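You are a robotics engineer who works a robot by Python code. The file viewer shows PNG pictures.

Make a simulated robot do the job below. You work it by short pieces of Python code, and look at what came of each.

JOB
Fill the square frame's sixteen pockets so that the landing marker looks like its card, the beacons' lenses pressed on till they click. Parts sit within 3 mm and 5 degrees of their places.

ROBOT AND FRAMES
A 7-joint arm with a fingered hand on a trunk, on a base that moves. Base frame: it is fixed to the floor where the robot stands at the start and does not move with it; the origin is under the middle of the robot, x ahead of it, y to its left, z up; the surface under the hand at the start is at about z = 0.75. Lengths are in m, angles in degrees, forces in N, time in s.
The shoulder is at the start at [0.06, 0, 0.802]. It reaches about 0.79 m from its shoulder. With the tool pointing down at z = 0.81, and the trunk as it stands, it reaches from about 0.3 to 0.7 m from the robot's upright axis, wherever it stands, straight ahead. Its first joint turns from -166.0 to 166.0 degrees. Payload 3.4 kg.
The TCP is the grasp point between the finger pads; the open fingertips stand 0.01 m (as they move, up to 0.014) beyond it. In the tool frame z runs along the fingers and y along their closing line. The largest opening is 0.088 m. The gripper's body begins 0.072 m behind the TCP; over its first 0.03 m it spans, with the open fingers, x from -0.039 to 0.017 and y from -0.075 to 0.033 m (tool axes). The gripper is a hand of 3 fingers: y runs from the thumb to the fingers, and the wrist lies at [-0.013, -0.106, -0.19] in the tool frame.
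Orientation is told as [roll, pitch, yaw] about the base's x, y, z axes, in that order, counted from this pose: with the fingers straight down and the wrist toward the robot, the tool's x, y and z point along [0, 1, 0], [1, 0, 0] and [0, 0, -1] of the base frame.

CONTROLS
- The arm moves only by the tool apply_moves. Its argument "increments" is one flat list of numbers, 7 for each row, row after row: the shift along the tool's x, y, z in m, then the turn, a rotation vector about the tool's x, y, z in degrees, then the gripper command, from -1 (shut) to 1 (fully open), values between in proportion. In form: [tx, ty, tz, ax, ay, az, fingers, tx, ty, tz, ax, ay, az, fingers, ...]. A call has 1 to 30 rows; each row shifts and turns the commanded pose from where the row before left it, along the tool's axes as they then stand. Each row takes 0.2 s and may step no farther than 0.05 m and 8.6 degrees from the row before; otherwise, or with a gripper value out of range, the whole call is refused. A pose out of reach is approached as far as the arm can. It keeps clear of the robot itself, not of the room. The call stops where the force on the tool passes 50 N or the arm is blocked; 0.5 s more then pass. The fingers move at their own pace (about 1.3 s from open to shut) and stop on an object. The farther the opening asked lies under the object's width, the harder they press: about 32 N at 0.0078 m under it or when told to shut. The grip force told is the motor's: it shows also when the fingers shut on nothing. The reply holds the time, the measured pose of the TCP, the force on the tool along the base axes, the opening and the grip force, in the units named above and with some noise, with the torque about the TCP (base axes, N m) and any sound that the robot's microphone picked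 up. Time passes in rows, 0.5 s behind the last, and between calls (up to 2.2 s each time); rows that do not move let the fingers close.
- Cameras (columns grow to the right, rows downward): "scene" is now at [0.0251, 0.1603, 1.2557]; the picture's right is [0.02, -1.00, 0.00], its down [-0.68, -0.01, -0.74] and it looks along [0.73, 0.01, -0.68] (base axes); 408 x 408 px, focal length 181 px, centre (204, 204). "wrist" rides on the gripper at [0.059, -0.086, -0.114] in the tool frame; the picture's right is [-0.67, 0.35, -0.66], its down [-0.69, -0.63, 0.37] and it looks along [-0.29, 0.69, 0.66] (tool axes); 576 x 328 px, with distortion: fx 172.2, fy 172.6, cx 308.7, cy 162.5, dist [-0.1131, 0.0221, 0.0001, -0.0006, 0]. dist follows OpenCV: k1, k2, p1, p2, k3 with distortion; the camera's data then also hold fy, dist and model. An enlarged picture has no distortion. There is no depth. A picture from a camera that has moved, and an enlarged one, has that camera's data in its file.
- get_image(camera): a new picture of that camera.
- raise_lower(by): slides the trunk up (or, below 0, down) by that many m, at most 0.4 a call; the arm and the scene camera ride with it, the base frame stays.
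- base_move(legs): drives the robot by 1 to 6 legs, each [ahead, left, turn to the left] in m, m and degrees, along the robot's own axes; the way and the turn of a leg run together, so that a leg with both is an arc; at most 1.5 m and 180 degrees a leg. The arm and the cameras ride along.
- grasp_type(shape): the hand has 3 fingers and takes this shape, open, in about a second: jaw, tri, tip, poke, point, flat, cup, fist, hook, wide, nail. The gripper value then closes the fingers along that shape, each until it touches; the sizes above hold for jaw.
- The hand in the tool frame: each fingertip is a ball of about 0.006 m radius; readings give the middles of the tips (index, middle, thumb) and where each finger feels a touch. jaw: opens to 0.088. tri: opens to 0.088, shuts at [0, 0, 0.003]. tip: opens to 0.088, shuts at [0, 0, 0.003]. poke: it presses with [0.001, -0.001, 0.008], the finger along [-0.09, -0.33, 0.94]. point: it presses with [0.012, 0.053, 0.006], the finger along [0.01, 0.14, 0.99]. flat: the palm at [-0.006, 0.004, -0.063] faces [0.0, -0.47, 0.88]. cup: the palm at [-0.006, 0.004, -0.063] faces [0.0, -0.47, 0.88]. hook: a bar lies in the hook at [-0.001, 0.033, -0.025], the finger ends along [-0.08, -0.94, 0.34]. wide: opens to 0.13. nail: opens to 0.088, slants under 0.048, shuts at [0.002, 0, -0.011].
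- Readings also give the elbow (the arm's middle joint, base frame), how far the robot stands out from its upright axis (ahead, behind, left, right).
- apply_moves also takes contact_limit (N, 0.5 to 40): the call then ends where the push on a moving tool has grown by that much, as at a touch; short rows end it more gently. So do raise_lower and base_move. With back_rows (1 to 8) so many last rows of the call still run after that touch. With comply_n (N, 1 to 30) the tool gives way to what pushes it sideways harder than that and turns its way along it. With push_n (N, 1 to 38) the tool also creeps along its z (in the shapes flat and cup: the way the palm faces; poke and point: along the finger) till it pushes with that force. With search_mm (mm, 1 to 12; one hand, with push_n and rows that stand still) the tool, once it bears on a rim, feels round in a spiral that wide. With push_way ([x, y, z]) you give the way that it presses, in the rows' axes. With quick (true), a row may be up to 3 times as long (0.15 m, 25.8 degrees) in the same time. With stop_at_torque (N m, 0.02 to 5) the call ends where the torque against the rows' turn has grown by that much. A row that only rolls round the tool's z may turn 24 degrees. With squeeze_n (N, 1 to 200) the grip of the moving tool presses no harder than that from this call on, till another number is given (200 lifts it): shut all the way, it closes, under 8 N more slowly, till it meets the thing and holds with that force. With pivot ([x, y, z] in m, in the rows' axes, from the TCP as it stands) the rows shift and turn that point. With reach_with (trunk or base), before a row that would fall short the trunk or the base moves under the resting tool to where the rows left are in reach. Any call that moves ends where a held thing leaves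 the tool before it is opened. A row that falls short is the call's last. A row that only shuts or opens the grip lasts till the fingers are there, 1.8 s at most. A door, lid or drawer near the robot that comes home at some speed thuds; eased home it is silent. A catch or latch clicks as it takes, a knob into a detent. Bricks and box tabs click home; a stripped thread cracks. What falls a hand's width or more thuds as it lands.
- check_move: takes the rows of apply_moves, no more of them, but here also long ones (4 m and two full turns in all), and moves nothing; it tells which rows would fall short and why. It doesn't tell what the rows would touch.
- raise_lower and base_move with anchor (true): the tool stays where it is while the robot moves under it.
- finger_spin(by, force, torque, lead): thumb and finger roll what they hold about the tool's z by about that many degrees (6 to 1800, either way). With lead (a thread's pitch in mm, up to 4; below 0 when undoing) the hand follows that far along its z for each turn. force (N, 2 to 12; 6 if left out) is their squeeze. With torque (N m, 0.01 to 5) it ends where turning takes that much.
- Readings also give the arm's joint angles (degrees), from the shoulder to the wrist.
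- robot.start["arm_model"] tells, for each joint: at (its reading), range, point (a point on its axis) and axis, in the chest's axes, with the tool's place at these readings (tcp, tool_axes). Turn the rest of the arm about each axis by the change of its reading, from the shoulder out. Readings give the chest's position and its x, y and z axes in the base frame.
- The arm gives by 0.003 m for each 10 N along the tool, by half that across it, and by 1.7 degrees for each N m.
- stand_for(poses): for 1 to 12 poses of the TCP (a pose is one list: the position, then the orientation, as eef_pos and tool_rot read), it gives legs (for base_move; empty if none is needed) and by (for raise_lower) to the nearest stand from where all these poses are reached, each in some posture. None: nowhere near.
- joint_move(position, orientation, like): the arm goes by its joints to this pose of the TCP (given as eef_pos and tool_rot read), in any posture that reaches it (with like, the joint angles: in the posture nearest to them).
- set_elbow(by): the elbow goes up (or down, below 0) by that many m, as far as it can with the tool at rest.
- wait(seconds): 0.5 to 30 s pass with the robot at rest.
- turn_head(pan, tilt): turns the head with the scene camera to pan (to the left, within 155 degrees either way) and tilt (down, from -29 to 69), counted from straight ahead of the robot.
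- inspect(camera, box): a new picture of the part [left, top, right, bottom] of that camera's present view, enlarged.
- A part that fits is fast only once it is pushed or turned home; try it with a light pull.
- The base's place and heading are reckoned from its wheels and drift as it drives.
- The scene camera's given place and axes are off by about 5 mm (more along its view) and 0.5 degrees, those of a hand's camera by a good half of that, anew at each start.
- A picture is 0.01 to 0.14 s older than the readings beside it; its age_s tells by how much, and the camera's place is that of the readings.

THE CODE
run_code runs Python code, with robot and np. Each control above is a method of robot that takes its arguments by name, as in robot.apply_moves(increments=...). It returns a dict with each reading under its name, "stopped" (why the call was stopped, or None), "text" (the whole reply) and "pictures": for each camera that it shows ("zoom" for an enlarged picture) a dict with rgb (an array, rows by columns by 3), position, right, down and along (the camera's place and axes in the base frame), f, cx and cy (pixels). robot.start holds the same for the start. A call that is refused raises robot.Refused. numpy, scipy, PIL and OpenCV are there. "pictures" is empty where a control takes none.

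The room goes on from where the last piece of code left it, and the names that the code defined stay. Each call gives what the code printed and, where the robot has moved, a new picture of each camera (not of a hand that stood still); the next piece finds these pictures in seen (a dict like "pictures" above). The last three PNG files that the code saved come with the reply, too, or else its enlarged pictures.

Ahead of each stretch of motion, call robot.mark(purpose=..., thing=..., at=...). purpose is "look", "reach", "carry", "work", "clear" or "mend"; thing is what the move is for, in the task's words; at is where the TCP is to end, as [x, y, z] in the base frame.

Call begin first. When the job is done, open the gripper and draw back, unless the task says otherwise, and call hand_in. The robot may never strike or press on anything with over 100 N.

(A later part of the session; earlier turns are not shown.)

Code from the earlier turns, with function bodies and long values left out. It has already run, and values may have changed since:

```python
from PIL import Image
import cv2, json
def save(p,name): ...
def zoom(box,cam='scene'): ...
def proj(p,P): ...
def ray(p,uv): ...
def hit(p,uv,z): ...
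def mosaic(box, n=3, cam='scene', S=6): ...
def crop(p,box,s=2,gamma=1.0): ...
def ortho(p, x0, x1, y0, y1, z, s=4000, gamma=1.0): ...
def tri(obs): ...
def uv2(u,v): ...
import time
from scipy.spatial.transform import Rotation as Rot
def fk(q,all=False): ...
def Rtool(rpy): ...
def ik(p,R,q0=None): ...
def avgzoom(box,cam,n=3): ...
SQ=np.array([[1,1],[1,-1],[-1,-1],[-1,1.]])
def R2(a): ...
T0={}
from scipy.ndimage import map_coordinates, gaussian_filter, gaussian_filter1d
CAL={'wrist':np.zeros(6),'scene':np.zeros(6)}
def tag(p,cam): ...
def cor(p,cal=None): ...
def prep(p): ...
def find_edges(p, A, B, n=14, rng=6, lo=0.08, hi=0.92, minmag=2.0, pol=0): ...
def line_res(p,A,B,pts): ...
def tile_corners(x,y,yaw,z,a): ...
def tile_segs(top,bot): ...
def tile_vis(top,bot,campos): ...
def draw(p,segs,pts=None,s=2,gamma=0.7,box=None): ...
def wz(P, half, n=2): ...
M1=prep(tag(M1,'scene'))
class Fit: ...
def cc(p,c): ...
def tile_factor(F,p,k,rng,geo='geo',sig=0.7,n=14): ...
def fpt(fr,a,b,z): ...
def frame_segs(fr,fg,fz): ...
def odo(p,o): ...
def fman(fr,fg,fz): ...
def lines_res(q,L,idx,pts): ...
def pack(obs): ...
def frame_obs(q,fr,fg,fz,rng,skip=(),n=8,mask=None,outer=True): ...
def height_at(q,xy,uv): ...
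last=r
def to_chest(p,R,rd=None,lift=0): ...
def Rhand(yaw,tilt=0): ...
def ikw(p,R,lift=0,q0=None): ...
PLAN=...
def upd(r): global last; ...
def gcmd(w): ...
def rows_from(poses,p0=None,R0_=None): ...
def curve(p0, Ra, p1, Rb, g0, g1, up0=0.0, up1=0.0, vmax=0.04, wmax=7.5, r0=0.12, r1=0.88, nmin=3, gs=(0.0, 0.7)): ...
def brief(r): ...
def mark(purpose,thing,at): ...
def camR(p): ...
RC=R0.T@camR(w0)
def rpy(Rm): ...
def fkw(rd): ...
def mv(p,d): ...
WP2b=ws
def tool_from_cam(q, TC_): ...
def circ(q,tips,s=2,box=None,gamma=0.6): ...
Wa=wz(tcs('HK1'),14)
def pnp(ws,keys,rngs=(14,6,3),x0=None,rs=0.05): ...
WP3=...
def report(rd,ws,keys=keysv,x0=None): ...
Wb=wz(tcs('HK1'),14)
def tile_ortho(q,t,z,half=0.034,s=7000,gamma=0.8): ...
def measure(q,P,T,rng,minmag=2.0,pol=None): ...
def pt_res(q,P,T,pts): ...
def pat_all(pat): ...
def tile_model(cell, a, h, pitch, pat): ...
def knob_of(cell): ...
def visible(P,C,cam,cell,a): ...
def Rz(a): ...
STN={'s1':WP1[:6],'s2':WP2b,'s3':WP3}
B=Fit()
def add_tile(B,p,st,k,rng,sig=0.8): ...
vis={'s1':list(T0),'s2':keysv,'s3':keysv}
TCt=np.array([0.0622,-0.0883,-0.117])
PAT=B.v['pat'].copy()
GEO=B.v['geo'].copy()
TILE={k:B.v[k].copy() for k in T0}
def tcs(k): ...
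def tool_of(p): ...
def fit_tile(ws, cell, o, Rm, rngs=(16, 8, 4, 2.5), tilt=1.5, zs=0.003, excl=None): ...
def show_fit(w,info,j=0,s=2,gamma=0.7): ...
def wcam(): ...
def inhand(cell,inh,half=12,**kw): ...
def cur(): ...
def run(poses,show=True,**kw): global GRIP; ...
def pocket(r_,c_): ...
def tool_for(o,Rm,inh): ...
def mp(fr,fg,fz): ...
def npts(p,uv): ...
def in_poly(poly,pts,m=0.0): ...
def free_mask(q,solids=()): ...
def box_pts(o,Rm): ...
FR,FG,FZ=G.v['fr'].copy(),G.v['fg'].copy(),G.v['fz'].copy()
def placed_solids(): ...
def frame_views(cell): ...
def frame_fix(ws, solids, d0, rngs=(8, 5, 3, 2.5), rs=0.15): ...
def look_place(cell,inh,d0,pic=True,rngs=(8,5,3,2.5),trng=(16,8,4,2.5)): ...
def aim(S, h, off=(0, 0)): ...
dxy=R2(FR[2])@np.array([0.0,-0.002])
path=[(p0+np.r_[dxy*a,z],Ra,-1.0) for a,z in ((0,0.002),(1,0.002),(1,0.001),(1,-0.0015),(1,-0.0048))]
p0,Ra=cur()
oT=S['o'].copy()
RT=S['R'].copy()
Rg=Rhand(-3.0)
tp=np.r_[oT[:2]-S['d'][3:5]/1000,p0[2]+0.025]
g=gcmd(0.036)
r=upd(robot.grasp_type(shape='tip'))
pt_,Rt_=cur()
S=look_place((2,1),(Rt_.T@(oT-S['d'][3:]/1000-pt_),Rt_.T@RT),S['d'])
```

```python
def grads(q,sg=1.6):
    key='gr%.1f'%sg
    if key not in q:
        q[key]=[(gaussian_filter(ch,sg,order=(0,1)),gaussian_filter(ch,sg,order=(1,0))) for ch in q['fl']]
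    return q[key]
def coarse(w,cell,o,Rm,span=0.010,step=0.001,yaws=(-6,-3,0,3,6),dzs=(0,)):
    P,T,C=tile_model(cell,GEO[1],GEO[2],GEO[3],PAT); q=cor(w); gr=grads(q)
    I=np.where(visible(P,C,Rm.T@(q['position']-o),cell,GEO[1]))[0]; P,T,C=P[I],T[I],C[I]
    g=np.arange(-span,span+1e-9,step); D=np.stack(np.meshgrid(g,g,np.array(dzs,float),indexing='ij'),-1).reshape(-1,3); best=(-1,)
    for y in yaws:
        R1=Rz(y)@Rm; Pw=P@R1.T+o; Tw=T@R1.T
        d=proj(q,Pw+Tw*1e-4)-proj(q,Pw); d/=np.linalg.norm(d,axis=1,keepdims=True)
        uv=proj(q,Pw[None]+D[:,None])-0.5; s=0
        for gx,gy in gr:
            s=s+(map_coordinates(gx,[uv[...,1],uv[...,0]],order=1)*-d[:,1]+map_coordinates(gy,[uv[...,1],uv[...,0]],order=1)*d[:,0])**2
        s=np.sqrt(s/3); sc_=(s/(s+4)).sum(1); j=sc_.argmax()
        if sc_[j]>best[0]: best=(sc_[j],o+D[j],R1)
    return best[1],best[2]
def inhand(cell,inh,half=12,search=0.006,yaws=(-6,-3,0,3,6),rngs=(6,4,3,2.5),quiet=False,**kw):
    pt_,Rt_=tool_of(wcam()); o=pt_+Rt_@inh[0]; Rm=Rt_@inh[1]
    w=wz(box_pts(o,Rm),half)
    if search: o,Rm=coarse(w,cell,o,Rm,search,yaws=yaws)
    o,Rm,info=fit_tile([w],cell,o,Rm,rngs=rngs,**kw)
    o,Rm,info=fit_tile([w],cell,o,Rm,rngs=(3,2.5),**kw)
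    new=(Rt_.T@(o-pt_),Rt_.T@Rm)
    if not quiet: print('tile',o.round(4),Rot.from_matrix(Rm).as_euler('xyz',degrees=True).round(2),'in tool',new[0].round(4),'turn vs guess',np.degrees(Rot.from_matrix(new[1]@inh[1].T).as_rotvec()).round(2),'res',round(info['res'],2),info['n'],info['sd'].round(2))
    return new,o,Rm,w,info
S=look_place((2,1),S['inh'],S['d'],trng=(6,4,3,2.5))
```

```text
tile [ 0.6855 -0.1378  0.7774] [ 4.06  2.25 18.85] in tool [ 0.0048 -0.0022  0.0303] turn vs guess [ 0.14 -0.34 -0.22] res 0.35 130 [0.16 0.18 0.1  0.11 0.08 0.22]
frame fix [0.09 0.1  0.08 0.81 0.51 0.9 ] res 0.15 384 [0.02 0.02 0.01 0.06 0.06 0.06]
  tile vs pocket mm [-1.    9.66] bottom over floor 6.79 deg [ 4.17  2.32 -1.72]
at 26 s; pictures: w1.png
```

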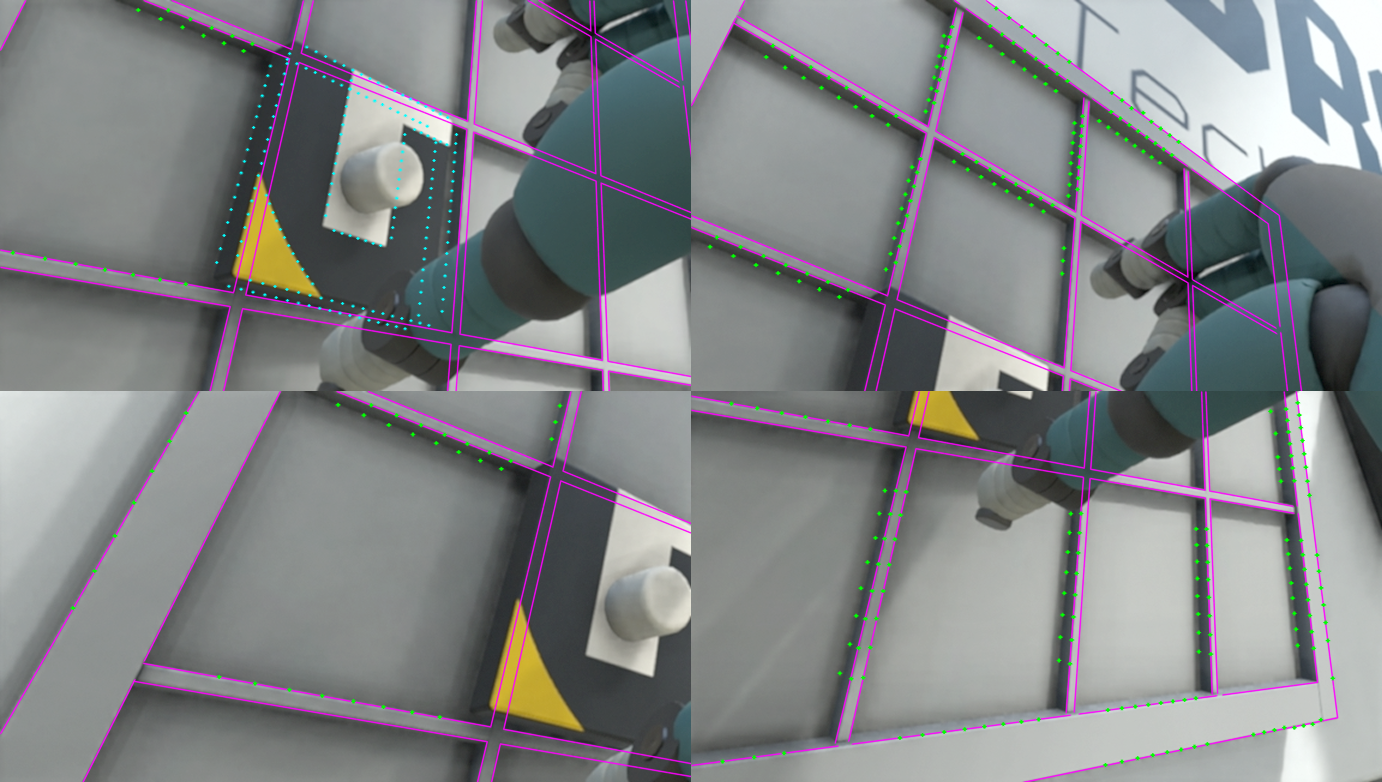

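```python
for nm,w,k in (('hover HK1',WP2b[0],'HK1'),('hover HK2',WP2b[1],'HK2'),('touch HK1',Wa,'HK1'),('touch HK2',WP3[1],'HK2'),('K3',WP3[2],'K3'),('B4',WP2b[3],'B4'),('HB1',WP2b[3],'HB1')):
    o0=np.r_[TILE[k][:2],GEO[0]]; o,Rm,info=fit_tile([w],PLAN[k][0],o0,Rz(TILE[k][2]),rngs=(4,3,2.5))
    print(nm,((o-o0)*1000).round(2),Rot.from_matrix(Rz(-TILE[k][2])@Rm).as_euler('xyz',degrees=True).round(2),round(info['res'],2),info['n'])
Image.fromarray(crop(S['w'],[130,10,450,310],3.5,0.55)).save('z1.png')
S3=prep(tag(avgzoom([272,155,312,195],'scene',4),'scene'))
L,N,K=frame_segs(FR,FG,FZ); Lt=[l for l,k in zip(L,K) if k[2]]
Image.fromarray(crop(S3,[0,0,408,408],2.5,0.55)).save('z2.png')
```

```text
hover HK1 [-0.15 -0.13  0.44] [ 0.53 -0.47 -0.07] 0.28 148
hover HK2 [ 0.08 -0.07  0.09] [ 0.74 -0.64  0.08] 0.19 98
touch HK1 [-0.26 -0.18 -0.37] [ 0.59 -0.23  0.03] 0.34 127
touch HK2 [-0.04  0.07 -0.19] [ 1.24 -0.58 -0.03] 0.44 135
K3 [-0.68 -0.08  0.39] [-0.33  0.34 -0.03] 0.12 128
B4 [ 0.27 -0.19  0.02] [ 0.95  0.33 -0.69] 0.23 105
HB1 [-0.76  0.74  1.14] [-0.29 -0.91  0.32] 0.22 54
at 26 s; pictures: z1.png, z2.png
```

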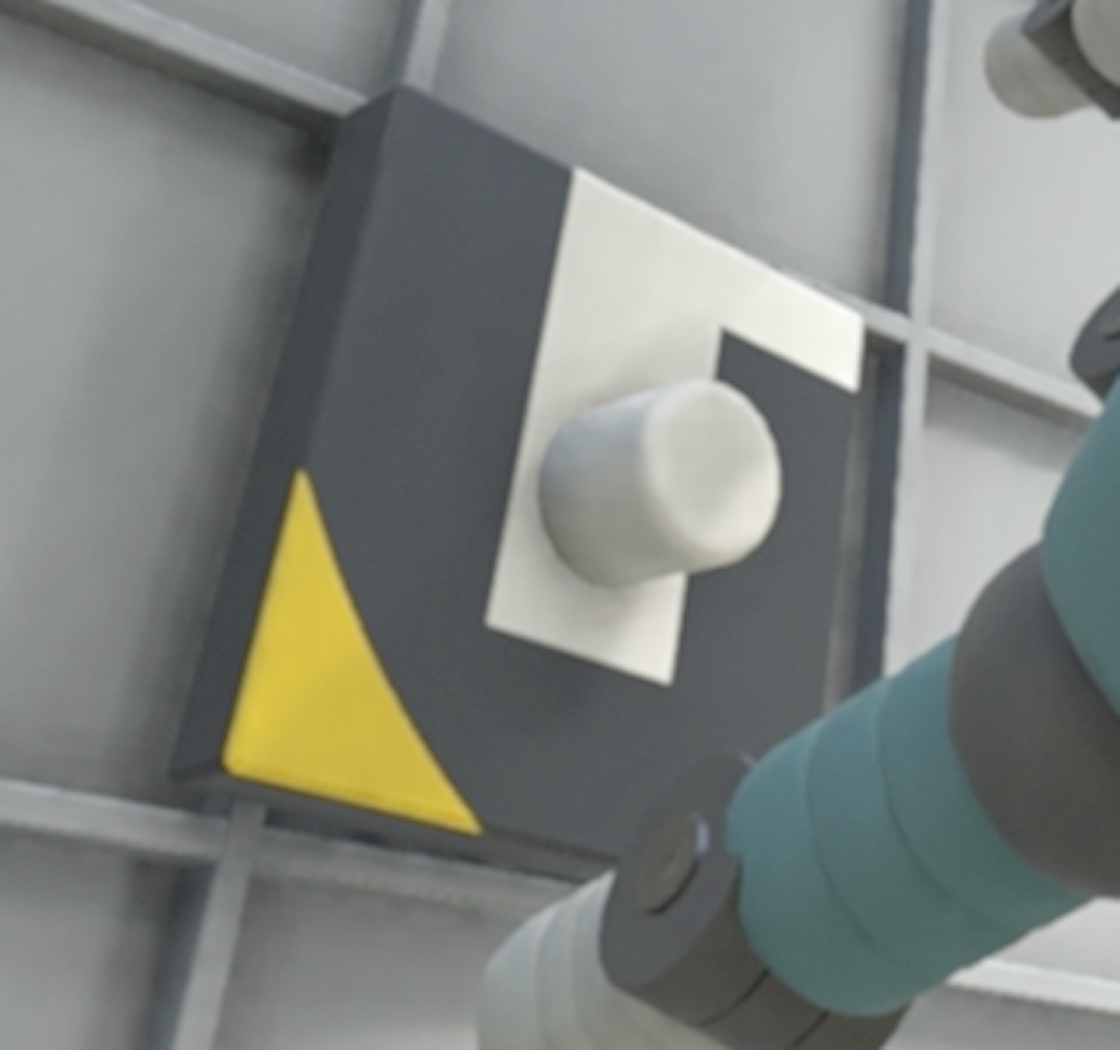

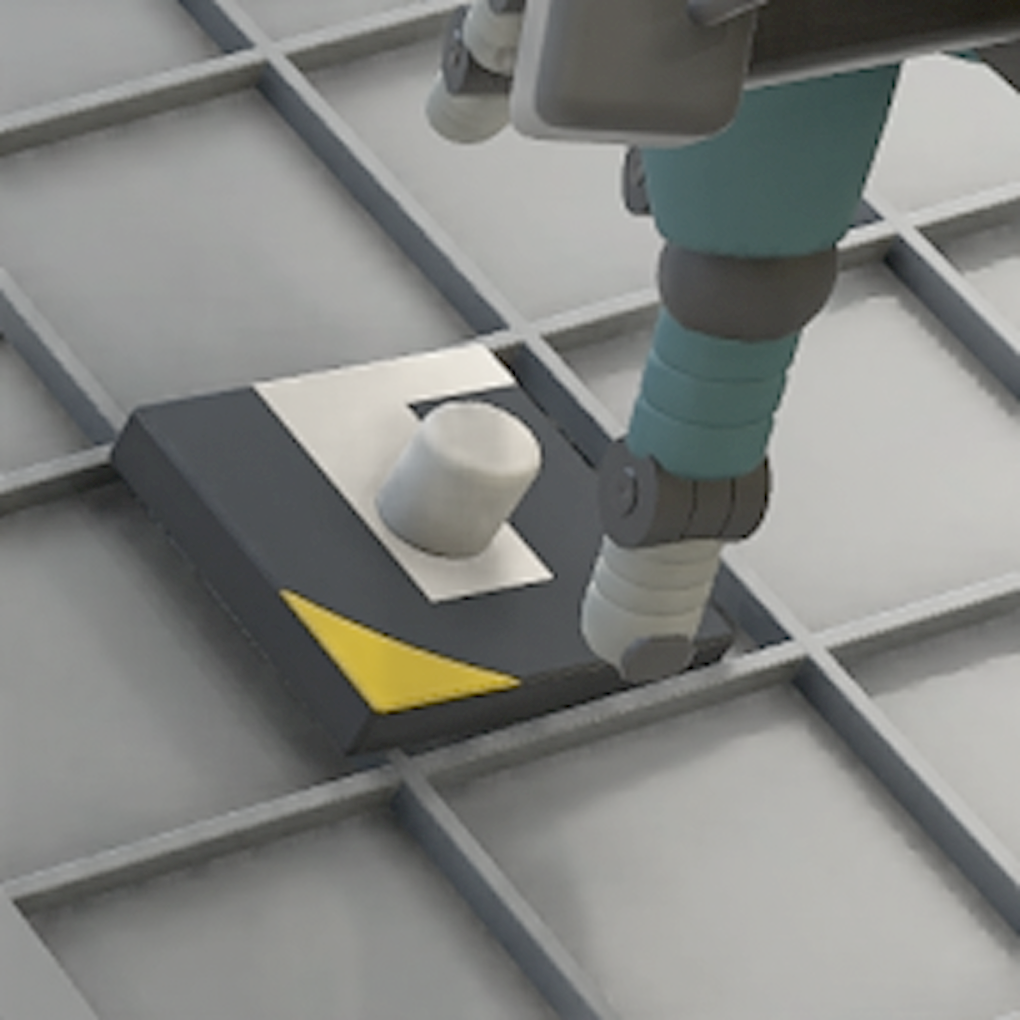

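```python
def uncor(q):
    # wrap an already corrected picture so that cor() leaves it alone
    q=dict(q); q['cam']='none'; return q
CAL['none']=np.zeros(6)
M4f=prep(tag(mosaic([236,134,372,214],n=2),'scene'))
def frame_fix_s(w,solids,skip,d0=np.zeros(6),rngs=(4,3,2,2)):
    L=frame_segs(FR,FG,FZ)[0]; d=d0.copy(); q=cor(w)
    for rng in rngs:
        G=Fit(); G.var('d',d,mean=np.zeros(6),sig=[.1,.1,.2,3,3,3]); qm=mv(q,d)
        polys=[cv2.convexHull(npts(qm,proj(qm,S_)).astype(np.float32))[:,0] for S_ in list(solids)+placed_solids()]
        def mk(pts):
            n=npts(qm,pts); ok=np.ones(len(pts),bool)
            for pl in polys: ok&=~in_poly(pl,n,0.003)
            return ok
        i1,p1=pack(frame_obs(qm,FR,FG,FZ,rng,skip=skip,mask=mk))
        G.add(['d'],lambda d:lines_res(mv(q,d),L,i1,p1)/0.7); G.solve(5); d=G.v['d']
    return d,np.median(np.abs(G.r))*0.7,p1
ds,e,p1=frame_fix_s(M4f,[box_pts(S['o'],S['R'])],[(1,2),(1,3),(0,3),(3,3),(2,2)]); print(ds.round(2),e)
qs=uncor(mv(cor(S3),ds)); qw=uncor(mv(cor(S['w']),S['d']))
for nm,ws in (('scene',[qs]),('both',[qs,qw])):
    o,Rm,info=fit_tile(ws,(2,1),S['o'],S['R'],rngs=(5,4,3,3,2.5),tilt=3)
    print(nm,(R2(-FR[2])@(o[:2]-pocket(2,1))*1000).round(2),round((o[2]-GEO[2]-FZ[0])*1000,2),Rot.from_matrix(Rz(-FR[2])@Rm).as_euler('xyz',degrees=True).round(2),round(info['res'],2),info['sd'].round(2))
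cs=box_pts(o,Rm)[4:]; print(np.c_[(cs[:,:2]-pocket(2,1))@R2(FR[2]),cs[:,2]-FZ[0]].round(4))
Image.fromarray(show_fit(qs,info,0,2.5,0.55)).save('z2.png'); Image.fromarray(show_fit(qw,info,1,2.5,0.55)).save('z1.png')
Image.fromarray(draw(mv(cor(M4f),ds),Lt,p1,s=1.8,box=[0,0,816,520])).save('z3.png')
```

```text
[ 0.04  0.06  0.04 -1.2   1.31  1.54] 0.12464015725139757
scene [-3.67 13.1 ] 9.43 [ 3.95  1.7  -2.3 ] 0.4 [0.15 0.16 0.16 0.97 0.61 1.01]
both [-0.31  8.7 ] 4.69 [ 3.47  1.18 -1.74] 0.56 [0.11 0.09 0.08 0.06 0.04 0.08]
[[ 0.0302  0.0381  0.0059]
 [ 0.0283 -0.0213  0.0023]
 [-0.0312 -0.0195  0.0035]
 [-0.0293  0.0399  0.0071]]
at 26 s; pictures: z2.png, z1.png, z3.png
```

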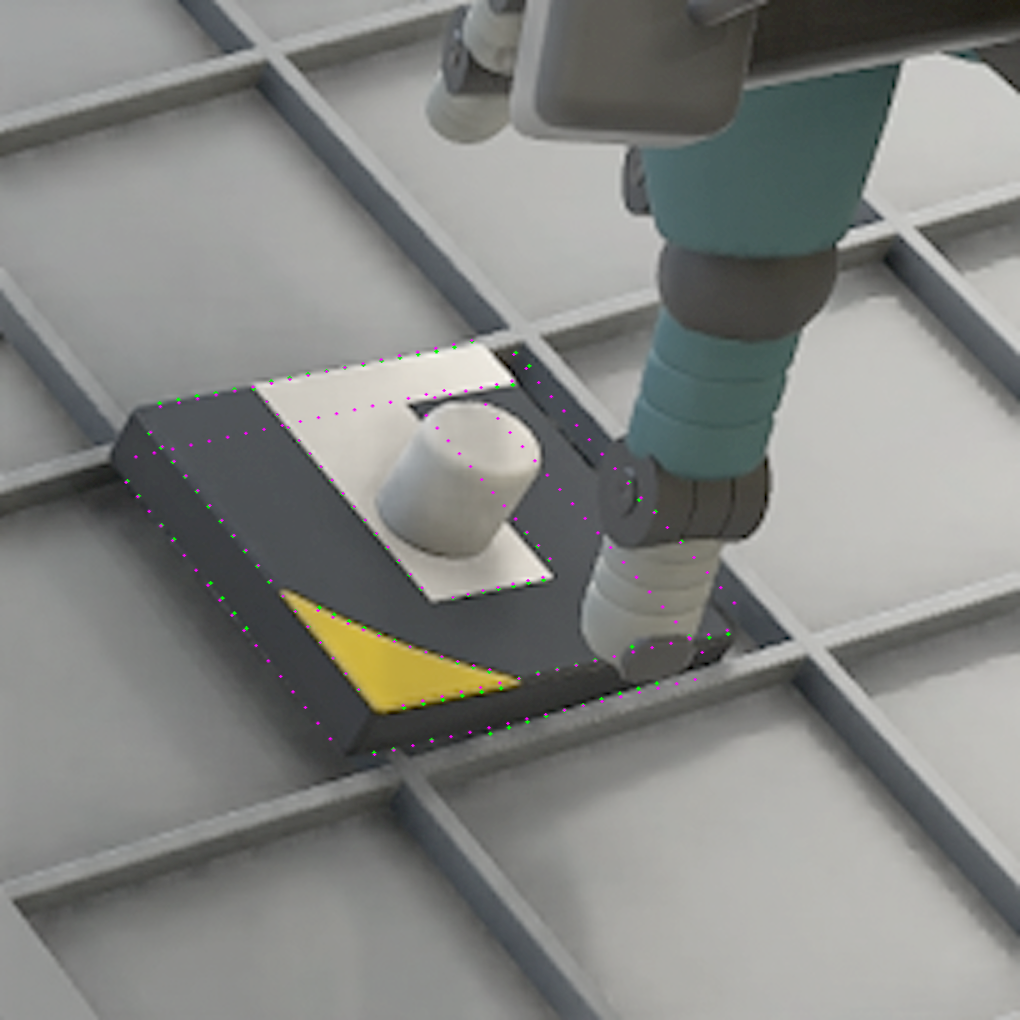

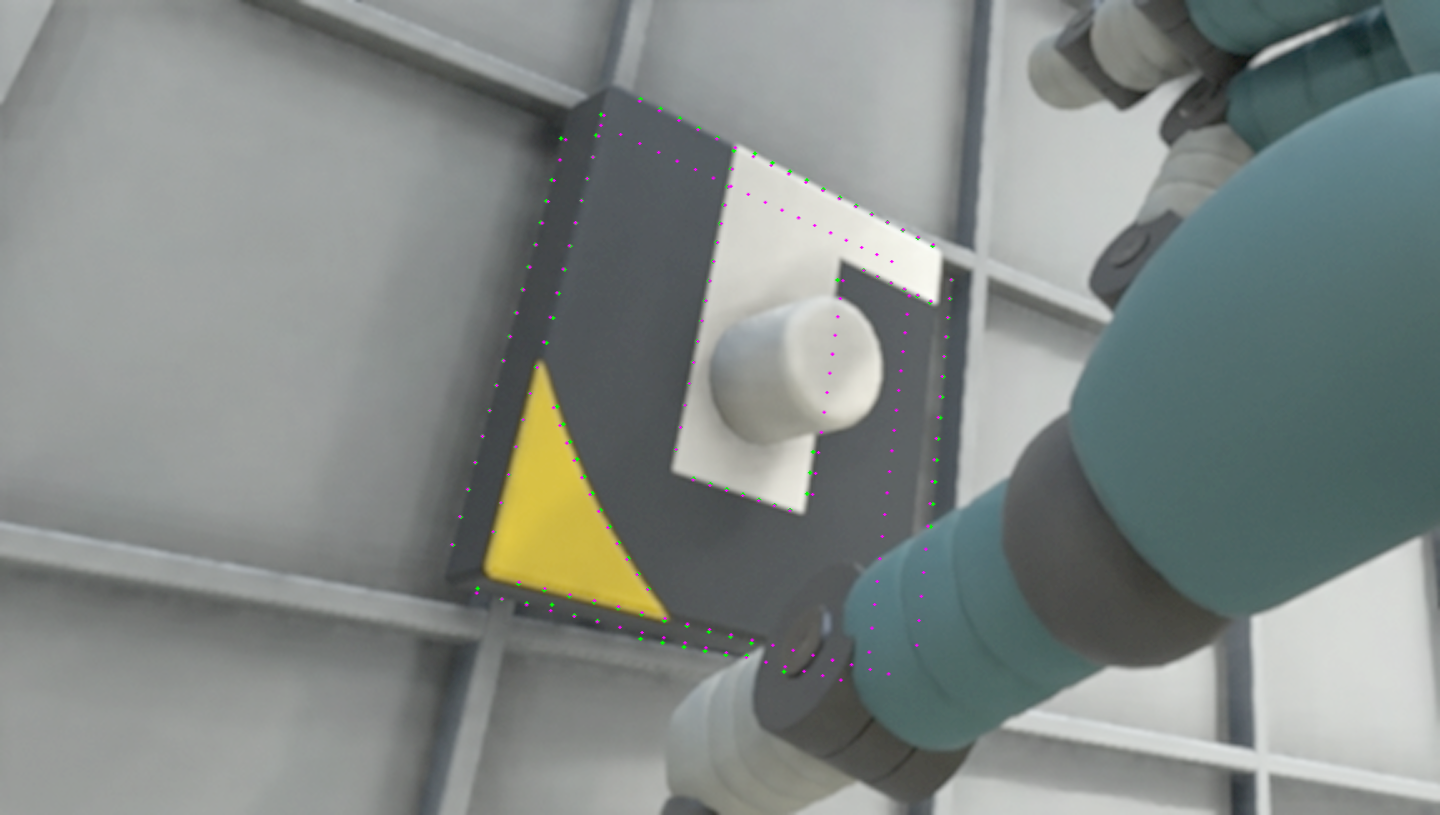

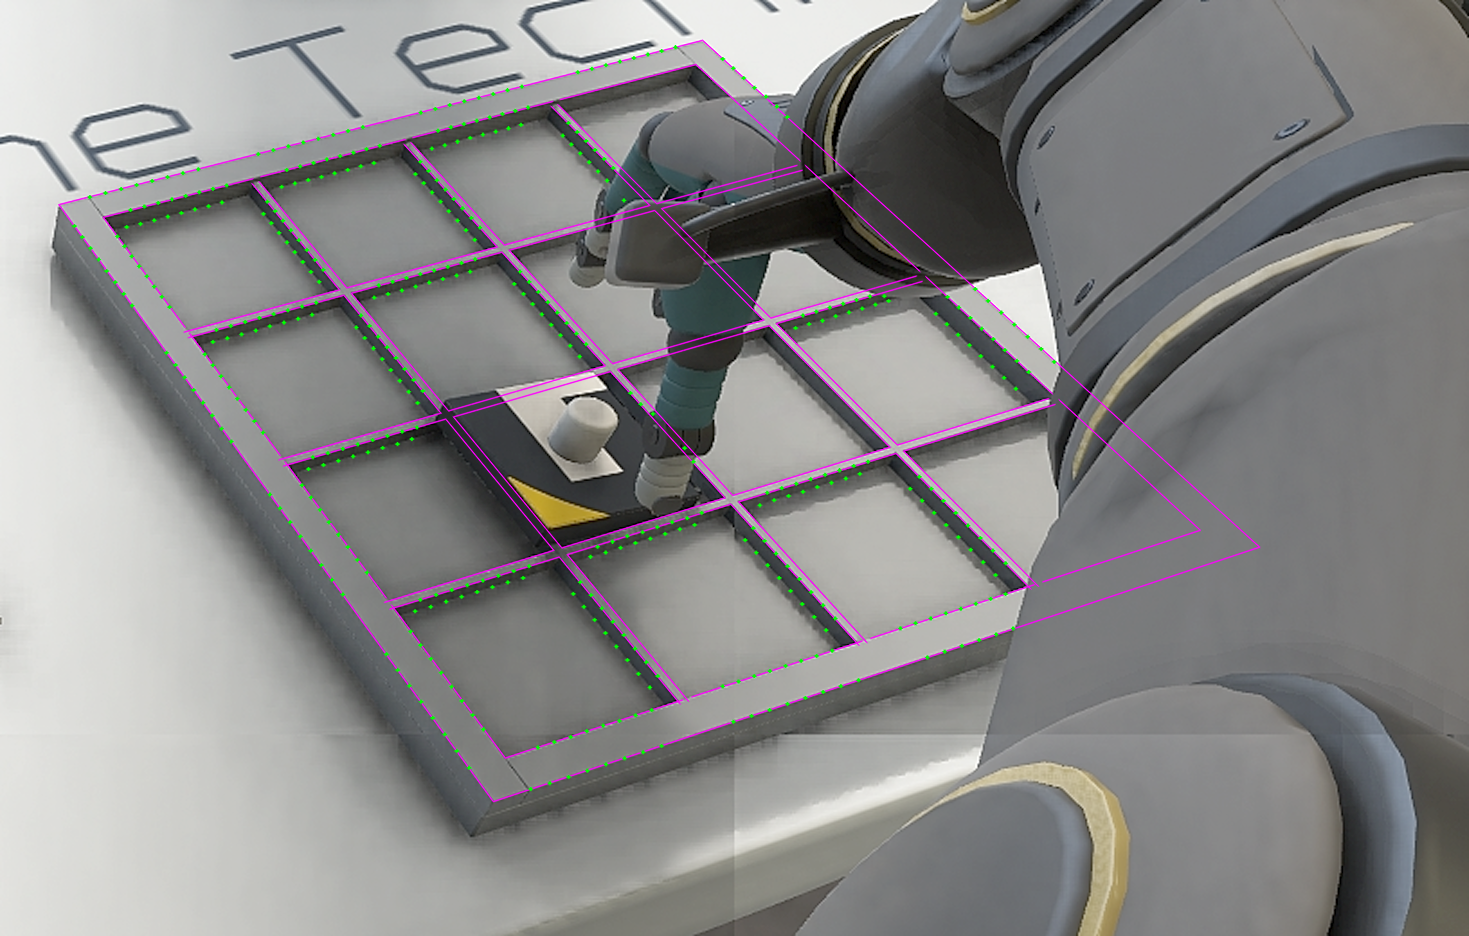

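```python
RCc=RC@Rot.from_rotvec(np.radians(CAL['wrist'][:3])).as_matrix()
def hand_polys(tips):
    t=np.linspace(0,2*np.pi,16,endpoint=False); cir=np.stack([np.cos(t),np.sin(t)],1)
    def fixed(u,v,r): return (np.array([u-308.7,v-162.5])+r*cir)/172.2
    def ball(P,r):
        c=RCc.T@(np.array(P)-TCt); return c[:2]/c[2]+cir*r/c[2]*1.05
    out=[]
    for pts in ([ball(tips[2],0.0075),ball(np.array(tips[2])+[0,-0.008,-0.018],0.0095),fixed(348,197,27)],[fixed(348,197,29),fixed(420,200,62),fixed(700,200,150),fixed(480,330,50),fixed(372,160,28)],
                [ball(tips[0],0.007),ball(np.array(tips[0])+[0,0.007,-0.018],0.008),fixed(350,150,16)],[ball(tips[1],0.007),fixed(350,165,20)]):
        out.append(cv2.convexHull(np.vstack(pts).astype(np.float32))[:,0])
    return out
def hand_occ(q,uv,m=0.004):
    if 'hand' not in q: return np.zeros(len(uv),bool)
    n=npts(q,uv); occ=np.zeros(len(uv),bool)
    for pl in q['hand']: occ|=in_poly(pl,n,m)
    return occ
_wz=wz
def wz(P,half,n=2):
    w=_wz(P,half,n); w['hand']=hand_polys(last['fingertips']); return w
def pat_class(cell,P):
    # 0 base, 1 white, 2 yellow
    c=np.array([1.5-cell[0],1.5-cell[1]]); X=np.abs(P[:,:2]/GEO[3]+c); a,b=X[:,0],X[:,1]; ro,ri,h0,h1,hl,hc,mw,m0,m1=PAT; rr=np.hypot(a,b)
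    wh=((b>h0)&(b<h1)&(a<hl))|((b<h1)&(a<hc))|((a>m0)&(a<m1)&(b<mw))|((b>m0)&(b<m1)&(a<mw))
    return np.where(wh,1,np.where((rr>ri)&(rr<ro),2,0))
def tile_pol(cell,P,T,C):
    # expected sign of the brightness step along the local left-hand normal of T (0: unknown)
    Nn=np.stack([-T[:,1],T[:,0],0*T[:,0]],1); pol=np.zeros(len(P))
    l=pat_class(cell,P+Nn*0.0008)>0; r_=pat_class(cell,P-Nn*0.0008)>0
    pol[C==8]=(l.astype(int)-r_.astype(int))[C==8]
    return Nn,pol,r_
def fit_tile(ws,cell,o,Rm,rngs=(6,4,3,2.5),tilt=1.5,zs=0.003,d0=None,dark=True):
    P,T,C=tile_model(cell,GEO[1],GEO[2],GEO[3],PAT); qs=[cor(w) for w in ws]; d=np.zeros(6) if d0 is None else d0.copy()
    Nn,pol0,inpr=tile_pol(cell,P,T,C)   # for the outline Nn points outward
    def pose(d): return o+d[3:]/1000,Rot.from_rotvec(np.radians(d[:3])).as_matrix()@Rm
    for rng in rngs:
        G=Fit(); G.var('d',d,mean=np.zeros(6),sig=[tilt,tilt,6,6,6,zs*1000]); o1,R1=pose(d); dbg=[]; tot=0
        for q in qs:
            cl=R1.T@(q['position']-o1); ok=visible(P,C,cl,cell,GEO[1]); pol=pol0.copy()
            for i in range(4):
                side=(C==i+4)&ok
                if side.any():
                    pol[C==i]=-1; pol[C==i+4]=1     # crease: top brighter than the side; foot: ground brighter
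                    ok&=~((C==i)&~inpr)             # a crease is sharp only where print reaches it
                else: pol[(C==i)&~inpr]=1
            I=np.where(ok)[0]; Pw=P[I]@R1.T+o1; I=I[~hand_occ(q,proj(q,Pw))]; Pw=P[I]@R1.T+o1; Tw=T[I]@R1.T
            dd=proj(q,Pw+Tw*1e-4)-proj(q,Pw); nn=np.stack([-dd[:,1],dd[:,0]],1)
            outv=np.where(((C[I]>=4)&(C[I]<8))[:,None],Nn[I],Nn[I])@R1.T
            sg=np.sign((nn*(proj(q,Pw+outv*1e-4)-proj(q,Pw))).sum(1))
            pts=measure(q,Pw,Tw,rng,minmag=2.5,pol=pol[I]*sg); good=~np.isnan(pts[:,0]); tot+=len(I); I=I[good]; pts=pts[good]; dbg.append(pts)
            wt=np.where((C[I]==8)|(inpr[I]&(C[I]<4)),1.0,0.6)
            def fn(d,q=q,I=I,pts=pts,wt=wt):
                o2,R2_=pose(d); return wt*pt_res(q,P[I]@R2_.T+o2,T[I]@R2_.T,pts)/max(rng/5,0.5)
            if len(I): G.add(['d'],fn)
        G.solve(5); d=G.v['d']
    o1,R1=pose(d); return o1,R1,dict(res=np.median(np.abs(G.r))*0.5,n=len(G.r),tot=tot,score=np.exp(-0.5*G.r**2).sum()/tot,sd=G.sd['d'],pts=dbg,P=(P@R1.T+o1)[ok],C=C[ok],d=d)
def fit_multi(ws,cell,o,Rm,starts=((0,0,0),(-2.5,0,0),(2.5,0,0),(0,2.5,0),(0,-2.5,0),(0,0,2.5),(0,0,-2.5)),**kw):
    v=o-cor(ws[0])['position']; v/=abs(v[2]); best=None
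    for dz,a,b in starts:
        r_=fit_tile(ws,cell,o,Rm,d0=np.r_[a,b,0,v*dz],**kw)
        if best is None or r_[2]['score']>best[2]['score']: best=r_
    return best
def show_fit(w,info,j=0,s=2,gamma=0.6):
    q=cor(w); im=draw(q,[],info['pts'][j],s=s,gamma=gamma)
    for uv in proj(q,info['P']): cv2.circle(im,tuple(int(v) for v in ((uv*s-0.5)*16).round()),16,(255,0,255),-1,cv2.LINE_AA,4)
    for pl in q.get('hand',[]): cv2.polylines(im,[((pl*q['f']+[q['cx'],q['cy']])*s).astype(np.int32)],True,(255,128,0),1)
    return im
Wb['hand']=hand_polys([[0.0045,0.0131,0.0027],[-0.0085,0.0026,0.0021],[-0.0007,-0.0095,0.0029]])
o,Rm,info=fit_multi([Wb],(2,1),np.array([0.6724,0.2855,0.7630]),Rz(21.4)); print('gripped on tray',o.round(4),Rot.from_matrix(Rm).as_euler('xyz',degrees=True).round(2),{k:np.round(info[k],2) for k in('res','n','tot','score','sd')})
Image.fromarray(show_fit(Wb,info)).save('z3.png')
qw['hand']=hand_polys(last['fingertips'])
for nm,ws in (('scene',[qs]),('wrist',[qw]),('both',[qw,qs])):
    o,Rm,info=fit_multi(ws,(2,1),S['o'],S['R'],tilt=4,zs=0.005)
    print(nm,(R2(-FR[2])@(o[:2]-pocket(2,1))*1000).round(2),round((o[2]-GEO[2]-FZ[0])*1000,2),Rot.from_matrix(Rz(-FR[2])@Rm).as_euler('xyz',degrees=True).round(2),{k:np.round(info[k],2) for k in('res','n','tot','score','sd')})
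cs=box_pts(o,Rm)[4:]; print(np.c_[(cs[:,:2]-pocket(2,1))@R2(FR[2]),cs[:,2]-FZ[0]].round(4))
Image.fromarray(show_fit(qs,info,1,2.5,0.55)).save('z2.png'); Image.fromarray(show_fit(qw,info,0,2.5,0.55)).save('z1.png')
```

```text
gripped on tray [0.6721 0.2856 0.7641] [-0.74  0.59 21.32] {'res': np.float64(0.18), 'n': np.int64(91), 'tot': np.int64(91), 'score': np.float64(0.78), 'sd': array([0.33, 0.17, 0.12, 0.14, 0.08, 0.25])}
scene [1.61 6.63] 1.65 [ 5.97 -0.02 -1.04] {'res': np.float64(0.19), 'n': np.int64(91), 'tot': np.int64(123), 'score': np.float64(0.53), 'sd': array([0.17, 0.16, 0.15, 1.18, 0.74, 1.22])}
wrist [-0.1   8.95] 4.38 [ 6.81  0.14 -0.76] {'res': np.float64(0.15), 'n': np.int64(99), 'tot': np.int64(111), 'score': np.float64(0.72), 'sd': array([0.21, 0.2 , 0.1 , 0.15, 0.11, 0.3 ])}
both [0.07 8.66] 3.85 [ 6.42  0.02 -0.79] {'res': np.float64(0.22), 'n': np.int64(188), 'tot': np.int64(234), 'score': np.float64(0.6), 'sd': array([0.13, 0.07, 0.08, 0.05, 0.04, 0.08])}
[[ 0.0303  0.0389  0.0072]
 [ 0.0295 -0.0203  0.0006]
 [-0.0301 -0.0195  0.0006]
 [-0.0293  0.0397  0.0072]]
at 26 s; pictures: z3.png, z2.png, z1.png
```

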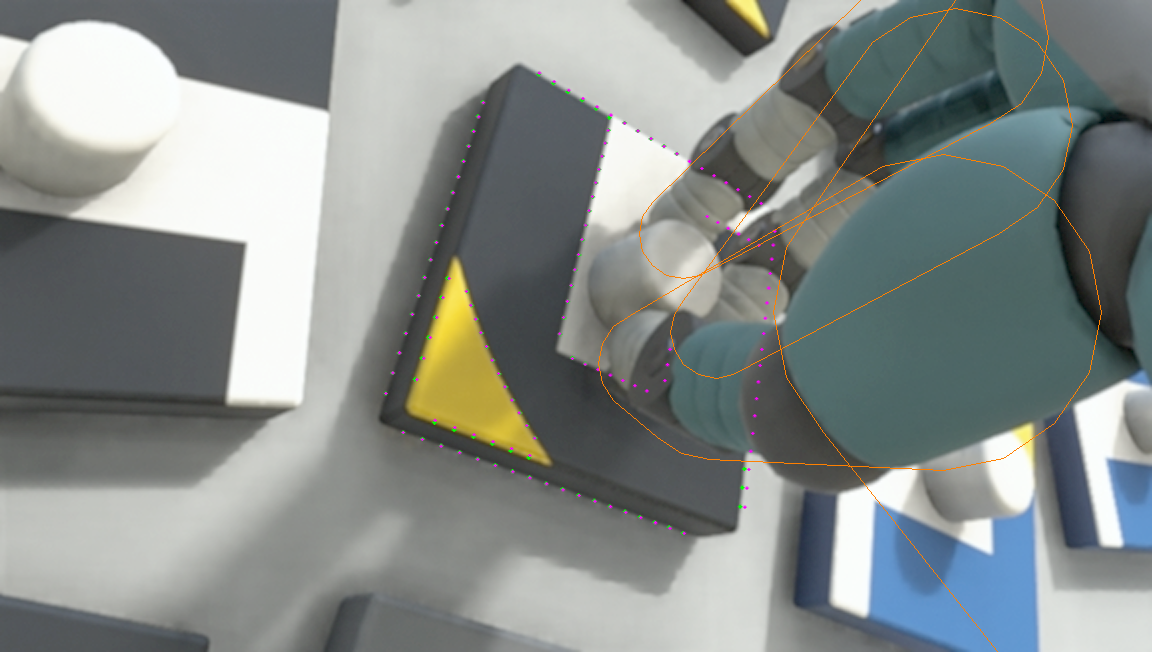

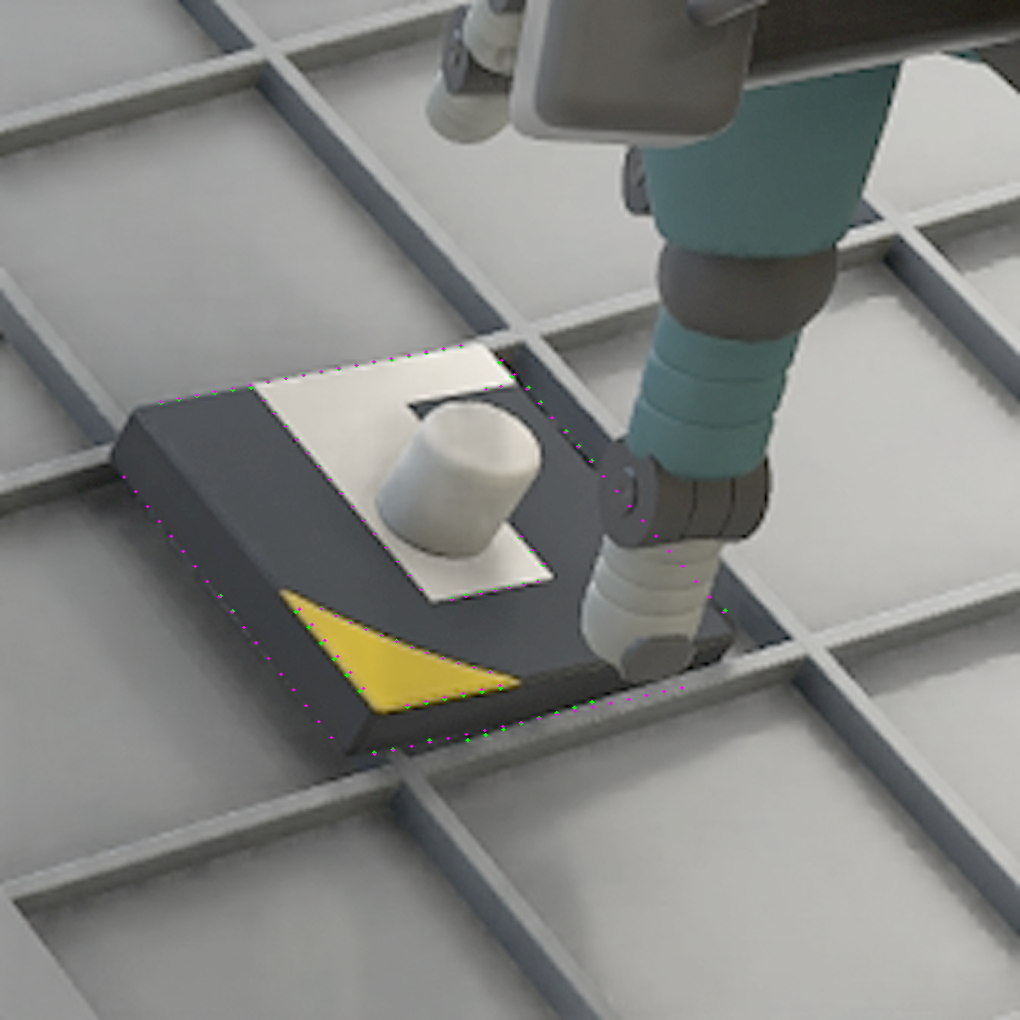

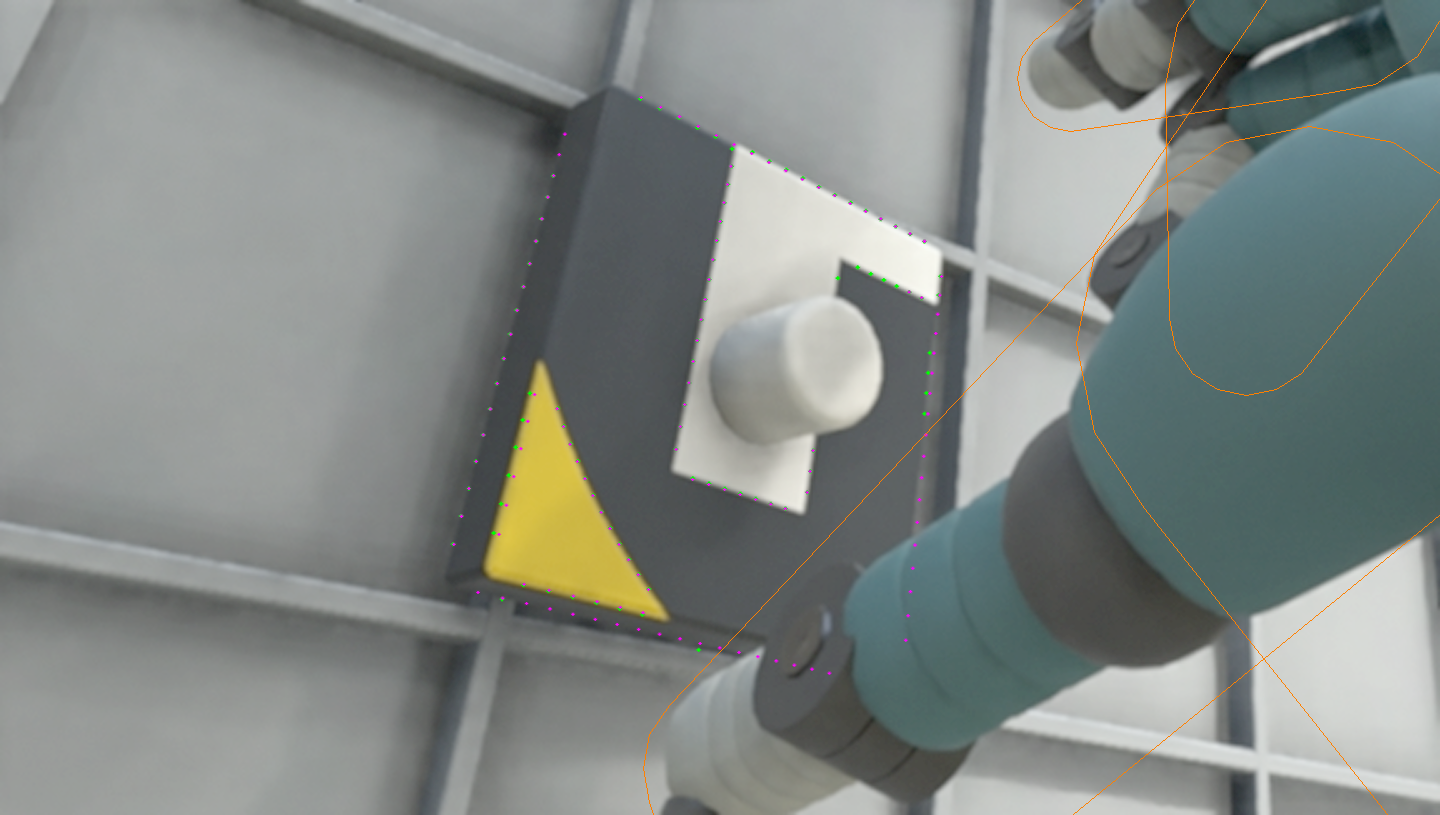

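```python
def prep(p,force=False):
    if 'fl' not in p or force:
        p['fl']=[gaussian_filter(p['rgb'][...,c].astype(np.float32),0.8) for c in range(3)]
        for k in [k for k in p if k.startswith('gr')]: del p[k]
    return p
_cache={}
def tile_static(cell):
    if cell not in _cache:
        P,T,C=tile_model(cell,GEO[1],GEO[2],GEO[3],PAT); Nn,pol0,inpr=tile_pol(cell,P,T,C); _cache[cell]=(C,Nn,pol0,inpr)
    return _cache[cell]
def tile_view(cell,geo,pat,bev,cl):
    # samples of a round-edged tile as seen from cl (tile frame)
    P,T,C=tile_model(cell,geo[1],geo[2],geo[3],pat); C,Nn,pol0,inpr=tile_static(cell); b,cz=bev
    ok=visible(P,C,cl,cell,geo[1]); pol=pol0.copy(); P=P.copy(); wt=np.ones(len(P))
    for i in range(4):
        top=C==i; bot=C==i+4; n=np.r_[(SQ[i]+SQ[(i+1)%4])/2,0]; v=cl-n*geo[1]; vis=(n@v/np.linalg.norm(v))>0.15
        m=np.cross(T[top][0],v); m/=np.linalg.norm(m); m=m if m@n>0 else -m
        if vis:
            pol[top]=-1; pol[bot]=1; ok&=~(top&~inpr); P[top]+=[0,0,-cz]; wt[top]=0.6; wt[bot]=0.7
            P[bot]+=-b*n+[0,0,b]+b*m
        else:
            pol[top&~inpr]=1; P[top]+=-b*n-[0,0,b]+b*m; wt[top]=0.8
    return P,T,C,Nn,ok,pol,wt
def tile_obs(q,cell,geo,pat,bev,o1,R1,rng,occ=None):
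    cl=R1.T@(q['position']-o1); P,T,C,Nn,ok,pol,wt=tile_view(cell,geo,pat,bev,cl)
    I=np.where(ok)[0]; Pw=P[I]@R1.T+o1; front=(Pw-q['position'])@q['along']>0.03; I=I[front]; Pw=Pw[front]
    if len(I)==0: return None
    uv=proj(q,Pw); H,W=q['rgb'].shape[:2]; keep=(uv[:,0]>0)&(uv[:,0]<W)&(uv[:,1]>0)&(uv[:,1]<H); I=I[keep]; uv=uv[keep]
    if len(I)==0: return None
    keep=~hand_occ(q,uv)
    if occ is not None: keep&=occ(uv)
    I=I[keep]; Pw=P[I]@R1.T+o1; Tw=T[I]@R1.T
    if len(I)==0: return None
    u0=proj(q,Pw); dd=proj(q,Pw+Tw*1e-4)-u0; nn=np.stack([-dd[:,1],dd[:,0]],1)
    sg=np.sign((nn*(proj(q,Pw+Nn[I]@R1.T*1e-4)-u0)).sum(1)); pp=pol[I]*sg
    pts=measure(q,Pw,Tw,rng,minmag=2.0,pol=pp); good=~np.isnan(pts[:,0])
    # sign of the residual when the found edge lies toward the bright side
    nrm=nn/np.linalg.norm(nn,axis=1,keepdims=True); br=np.sign(pt_res(q,Pw,Tw,u0+nrm))*pp
    return dict(I=I[good],pts=pts[good],wt=wt[I[good]],br=br[good],cl=cl,tot=len(I),P=P,T=T,all=Pw)
for ws in STN.values():
    for w in ws: prep(w,True)
prep(M1,True)
tipsS={'s1':[[0.0055,0.0487,0.002],[-0.0091,0.0504,0.0035],[0.0009,-0.0511,0.0014]],'s2':[[0.0051,0.0227,0.0041],[-0.0092,0.0236,0.004],[0.0001,-0.0248,0.0021]],'s3':[[0.0055,0.0236,0.0029],[-0.0093,0.0227,0.0028],[0.0007,-0.0228,0.0021]]}
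for st,ws in STN.items():
    for w in ws: w['hand']=hand_polys(tipsS[st])
B.var('bev',[0.0007,0.0006],sig=0.0005); B.var('bias_wrist',[0.],sig=1); B.var('bias_scene',[0.],sig=1)
def add_tile(B,p,st,k,rng,sig=0.5):
    cell=PLAN[k][0]; g=B.v['geo']; t=B.v[k]; q=mv(cc(p,B.v[p['cam']]),B.v[st])
    ob=tile_obs(q,cell,g,B.v['pat'],B.v['bev'],np.r_[t[:2],g[0]],Rz(t[2]),rng)
    if ob is None or len(ob['I'])<6: return
    memo={}
    def fn(c,d,g,pat,bev,bias,t):
        key=(g[1:].tobytes(),pat.tobytes(),bev.tobytes())
        if key not in memo:
            if len(memo)>40: memo.clear()
            P,T=tile_view(cell,g,pat,bev,ob['cl'])[:2]; memo[key]=(P[ob['I']],T[ob['I']])
        P,T=memo[key]; Rm=Rz(t[2])
        return ob['wt']*(pt_res(mv(cc(p,c),d),P@Rm.T+np.r_[t[:2],g[0]],T@Rm.T,ob['pts'])-bias[0]*ob['br'])/sig
    B.add([p['cam'],st,'geo','pat','bev','bias_'+p['cam'],k],fn)
t0=time.time(); B.fac=[]
for st,ws in STN.items():
    for w in ws:
        for k in vis[st]: add_tile(B,w,st,k,2.5)
for k in T0: add_tile(B,M1,'sc',k,2.5,0.7)
B.solve(4); print(time.time()-t0)
for k in('wrist','scene','geo','pat','bev','bias_wrist','bias_scene','s1','s2','s3'): print(k,B.v[k].round(5),B.sd[k].round(4))
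print(np.median(np.abs(B.r))*0.5,len(B.r))
```

```text
22.097413063049316
wrist [ 0.22561  0.02513 -0.22529 -2.85571 -0.39823 -4.13086] [0.1092 0.062  0.1087 1.5408 1.3409 1.8432]
scene [-0.17627 -0.52382  0.38751 -0.94336 -2.50164  0.4617 ] [0.0231 0.0957 0.1341 1.9676 1.4993 2.187 ]
geo [0.76168 0.03012 0.01017 0.06429] [0.0021 0.     0.     0.0001]
pat [1.39182 1.13966 0.34268 0.65928 0.72062 0.17446 0.15811 1.49814 1.94   ] [0.0004 0.0003 0.0004 0.0003 0.0004 0.0004 0.0005 0.0008 0.01  ]
bev [ 1.36e-03 -1.00e-05] [0.0001 0.0001]
bias_wrist [-0.16672] [0.0219]
bias_scene [0.01054] [0.0292]
s1 [-0.00068 -0.00526  0.04452 -0.19736 -0.17173 -0.04785] [0.0174 0.0171 0.0131 0.2779 0.2773 0.2914]
s2 [ 0.00848  0.00813 -0.00942 -0.02331  0.05077 -0.02507] [0.0164 0.0152 0.0131 0.2063 0.2069 0.1989]
s3 [-0.00683 -0.00388 -0.03325  0.21194  0.11465  0.06195] [0.0163 0.0153 0.0132 0.2054 0.2065 0.2247]
0.12108547913416032 6712
at 26 s; pictures: none, as the robot has not moved
```

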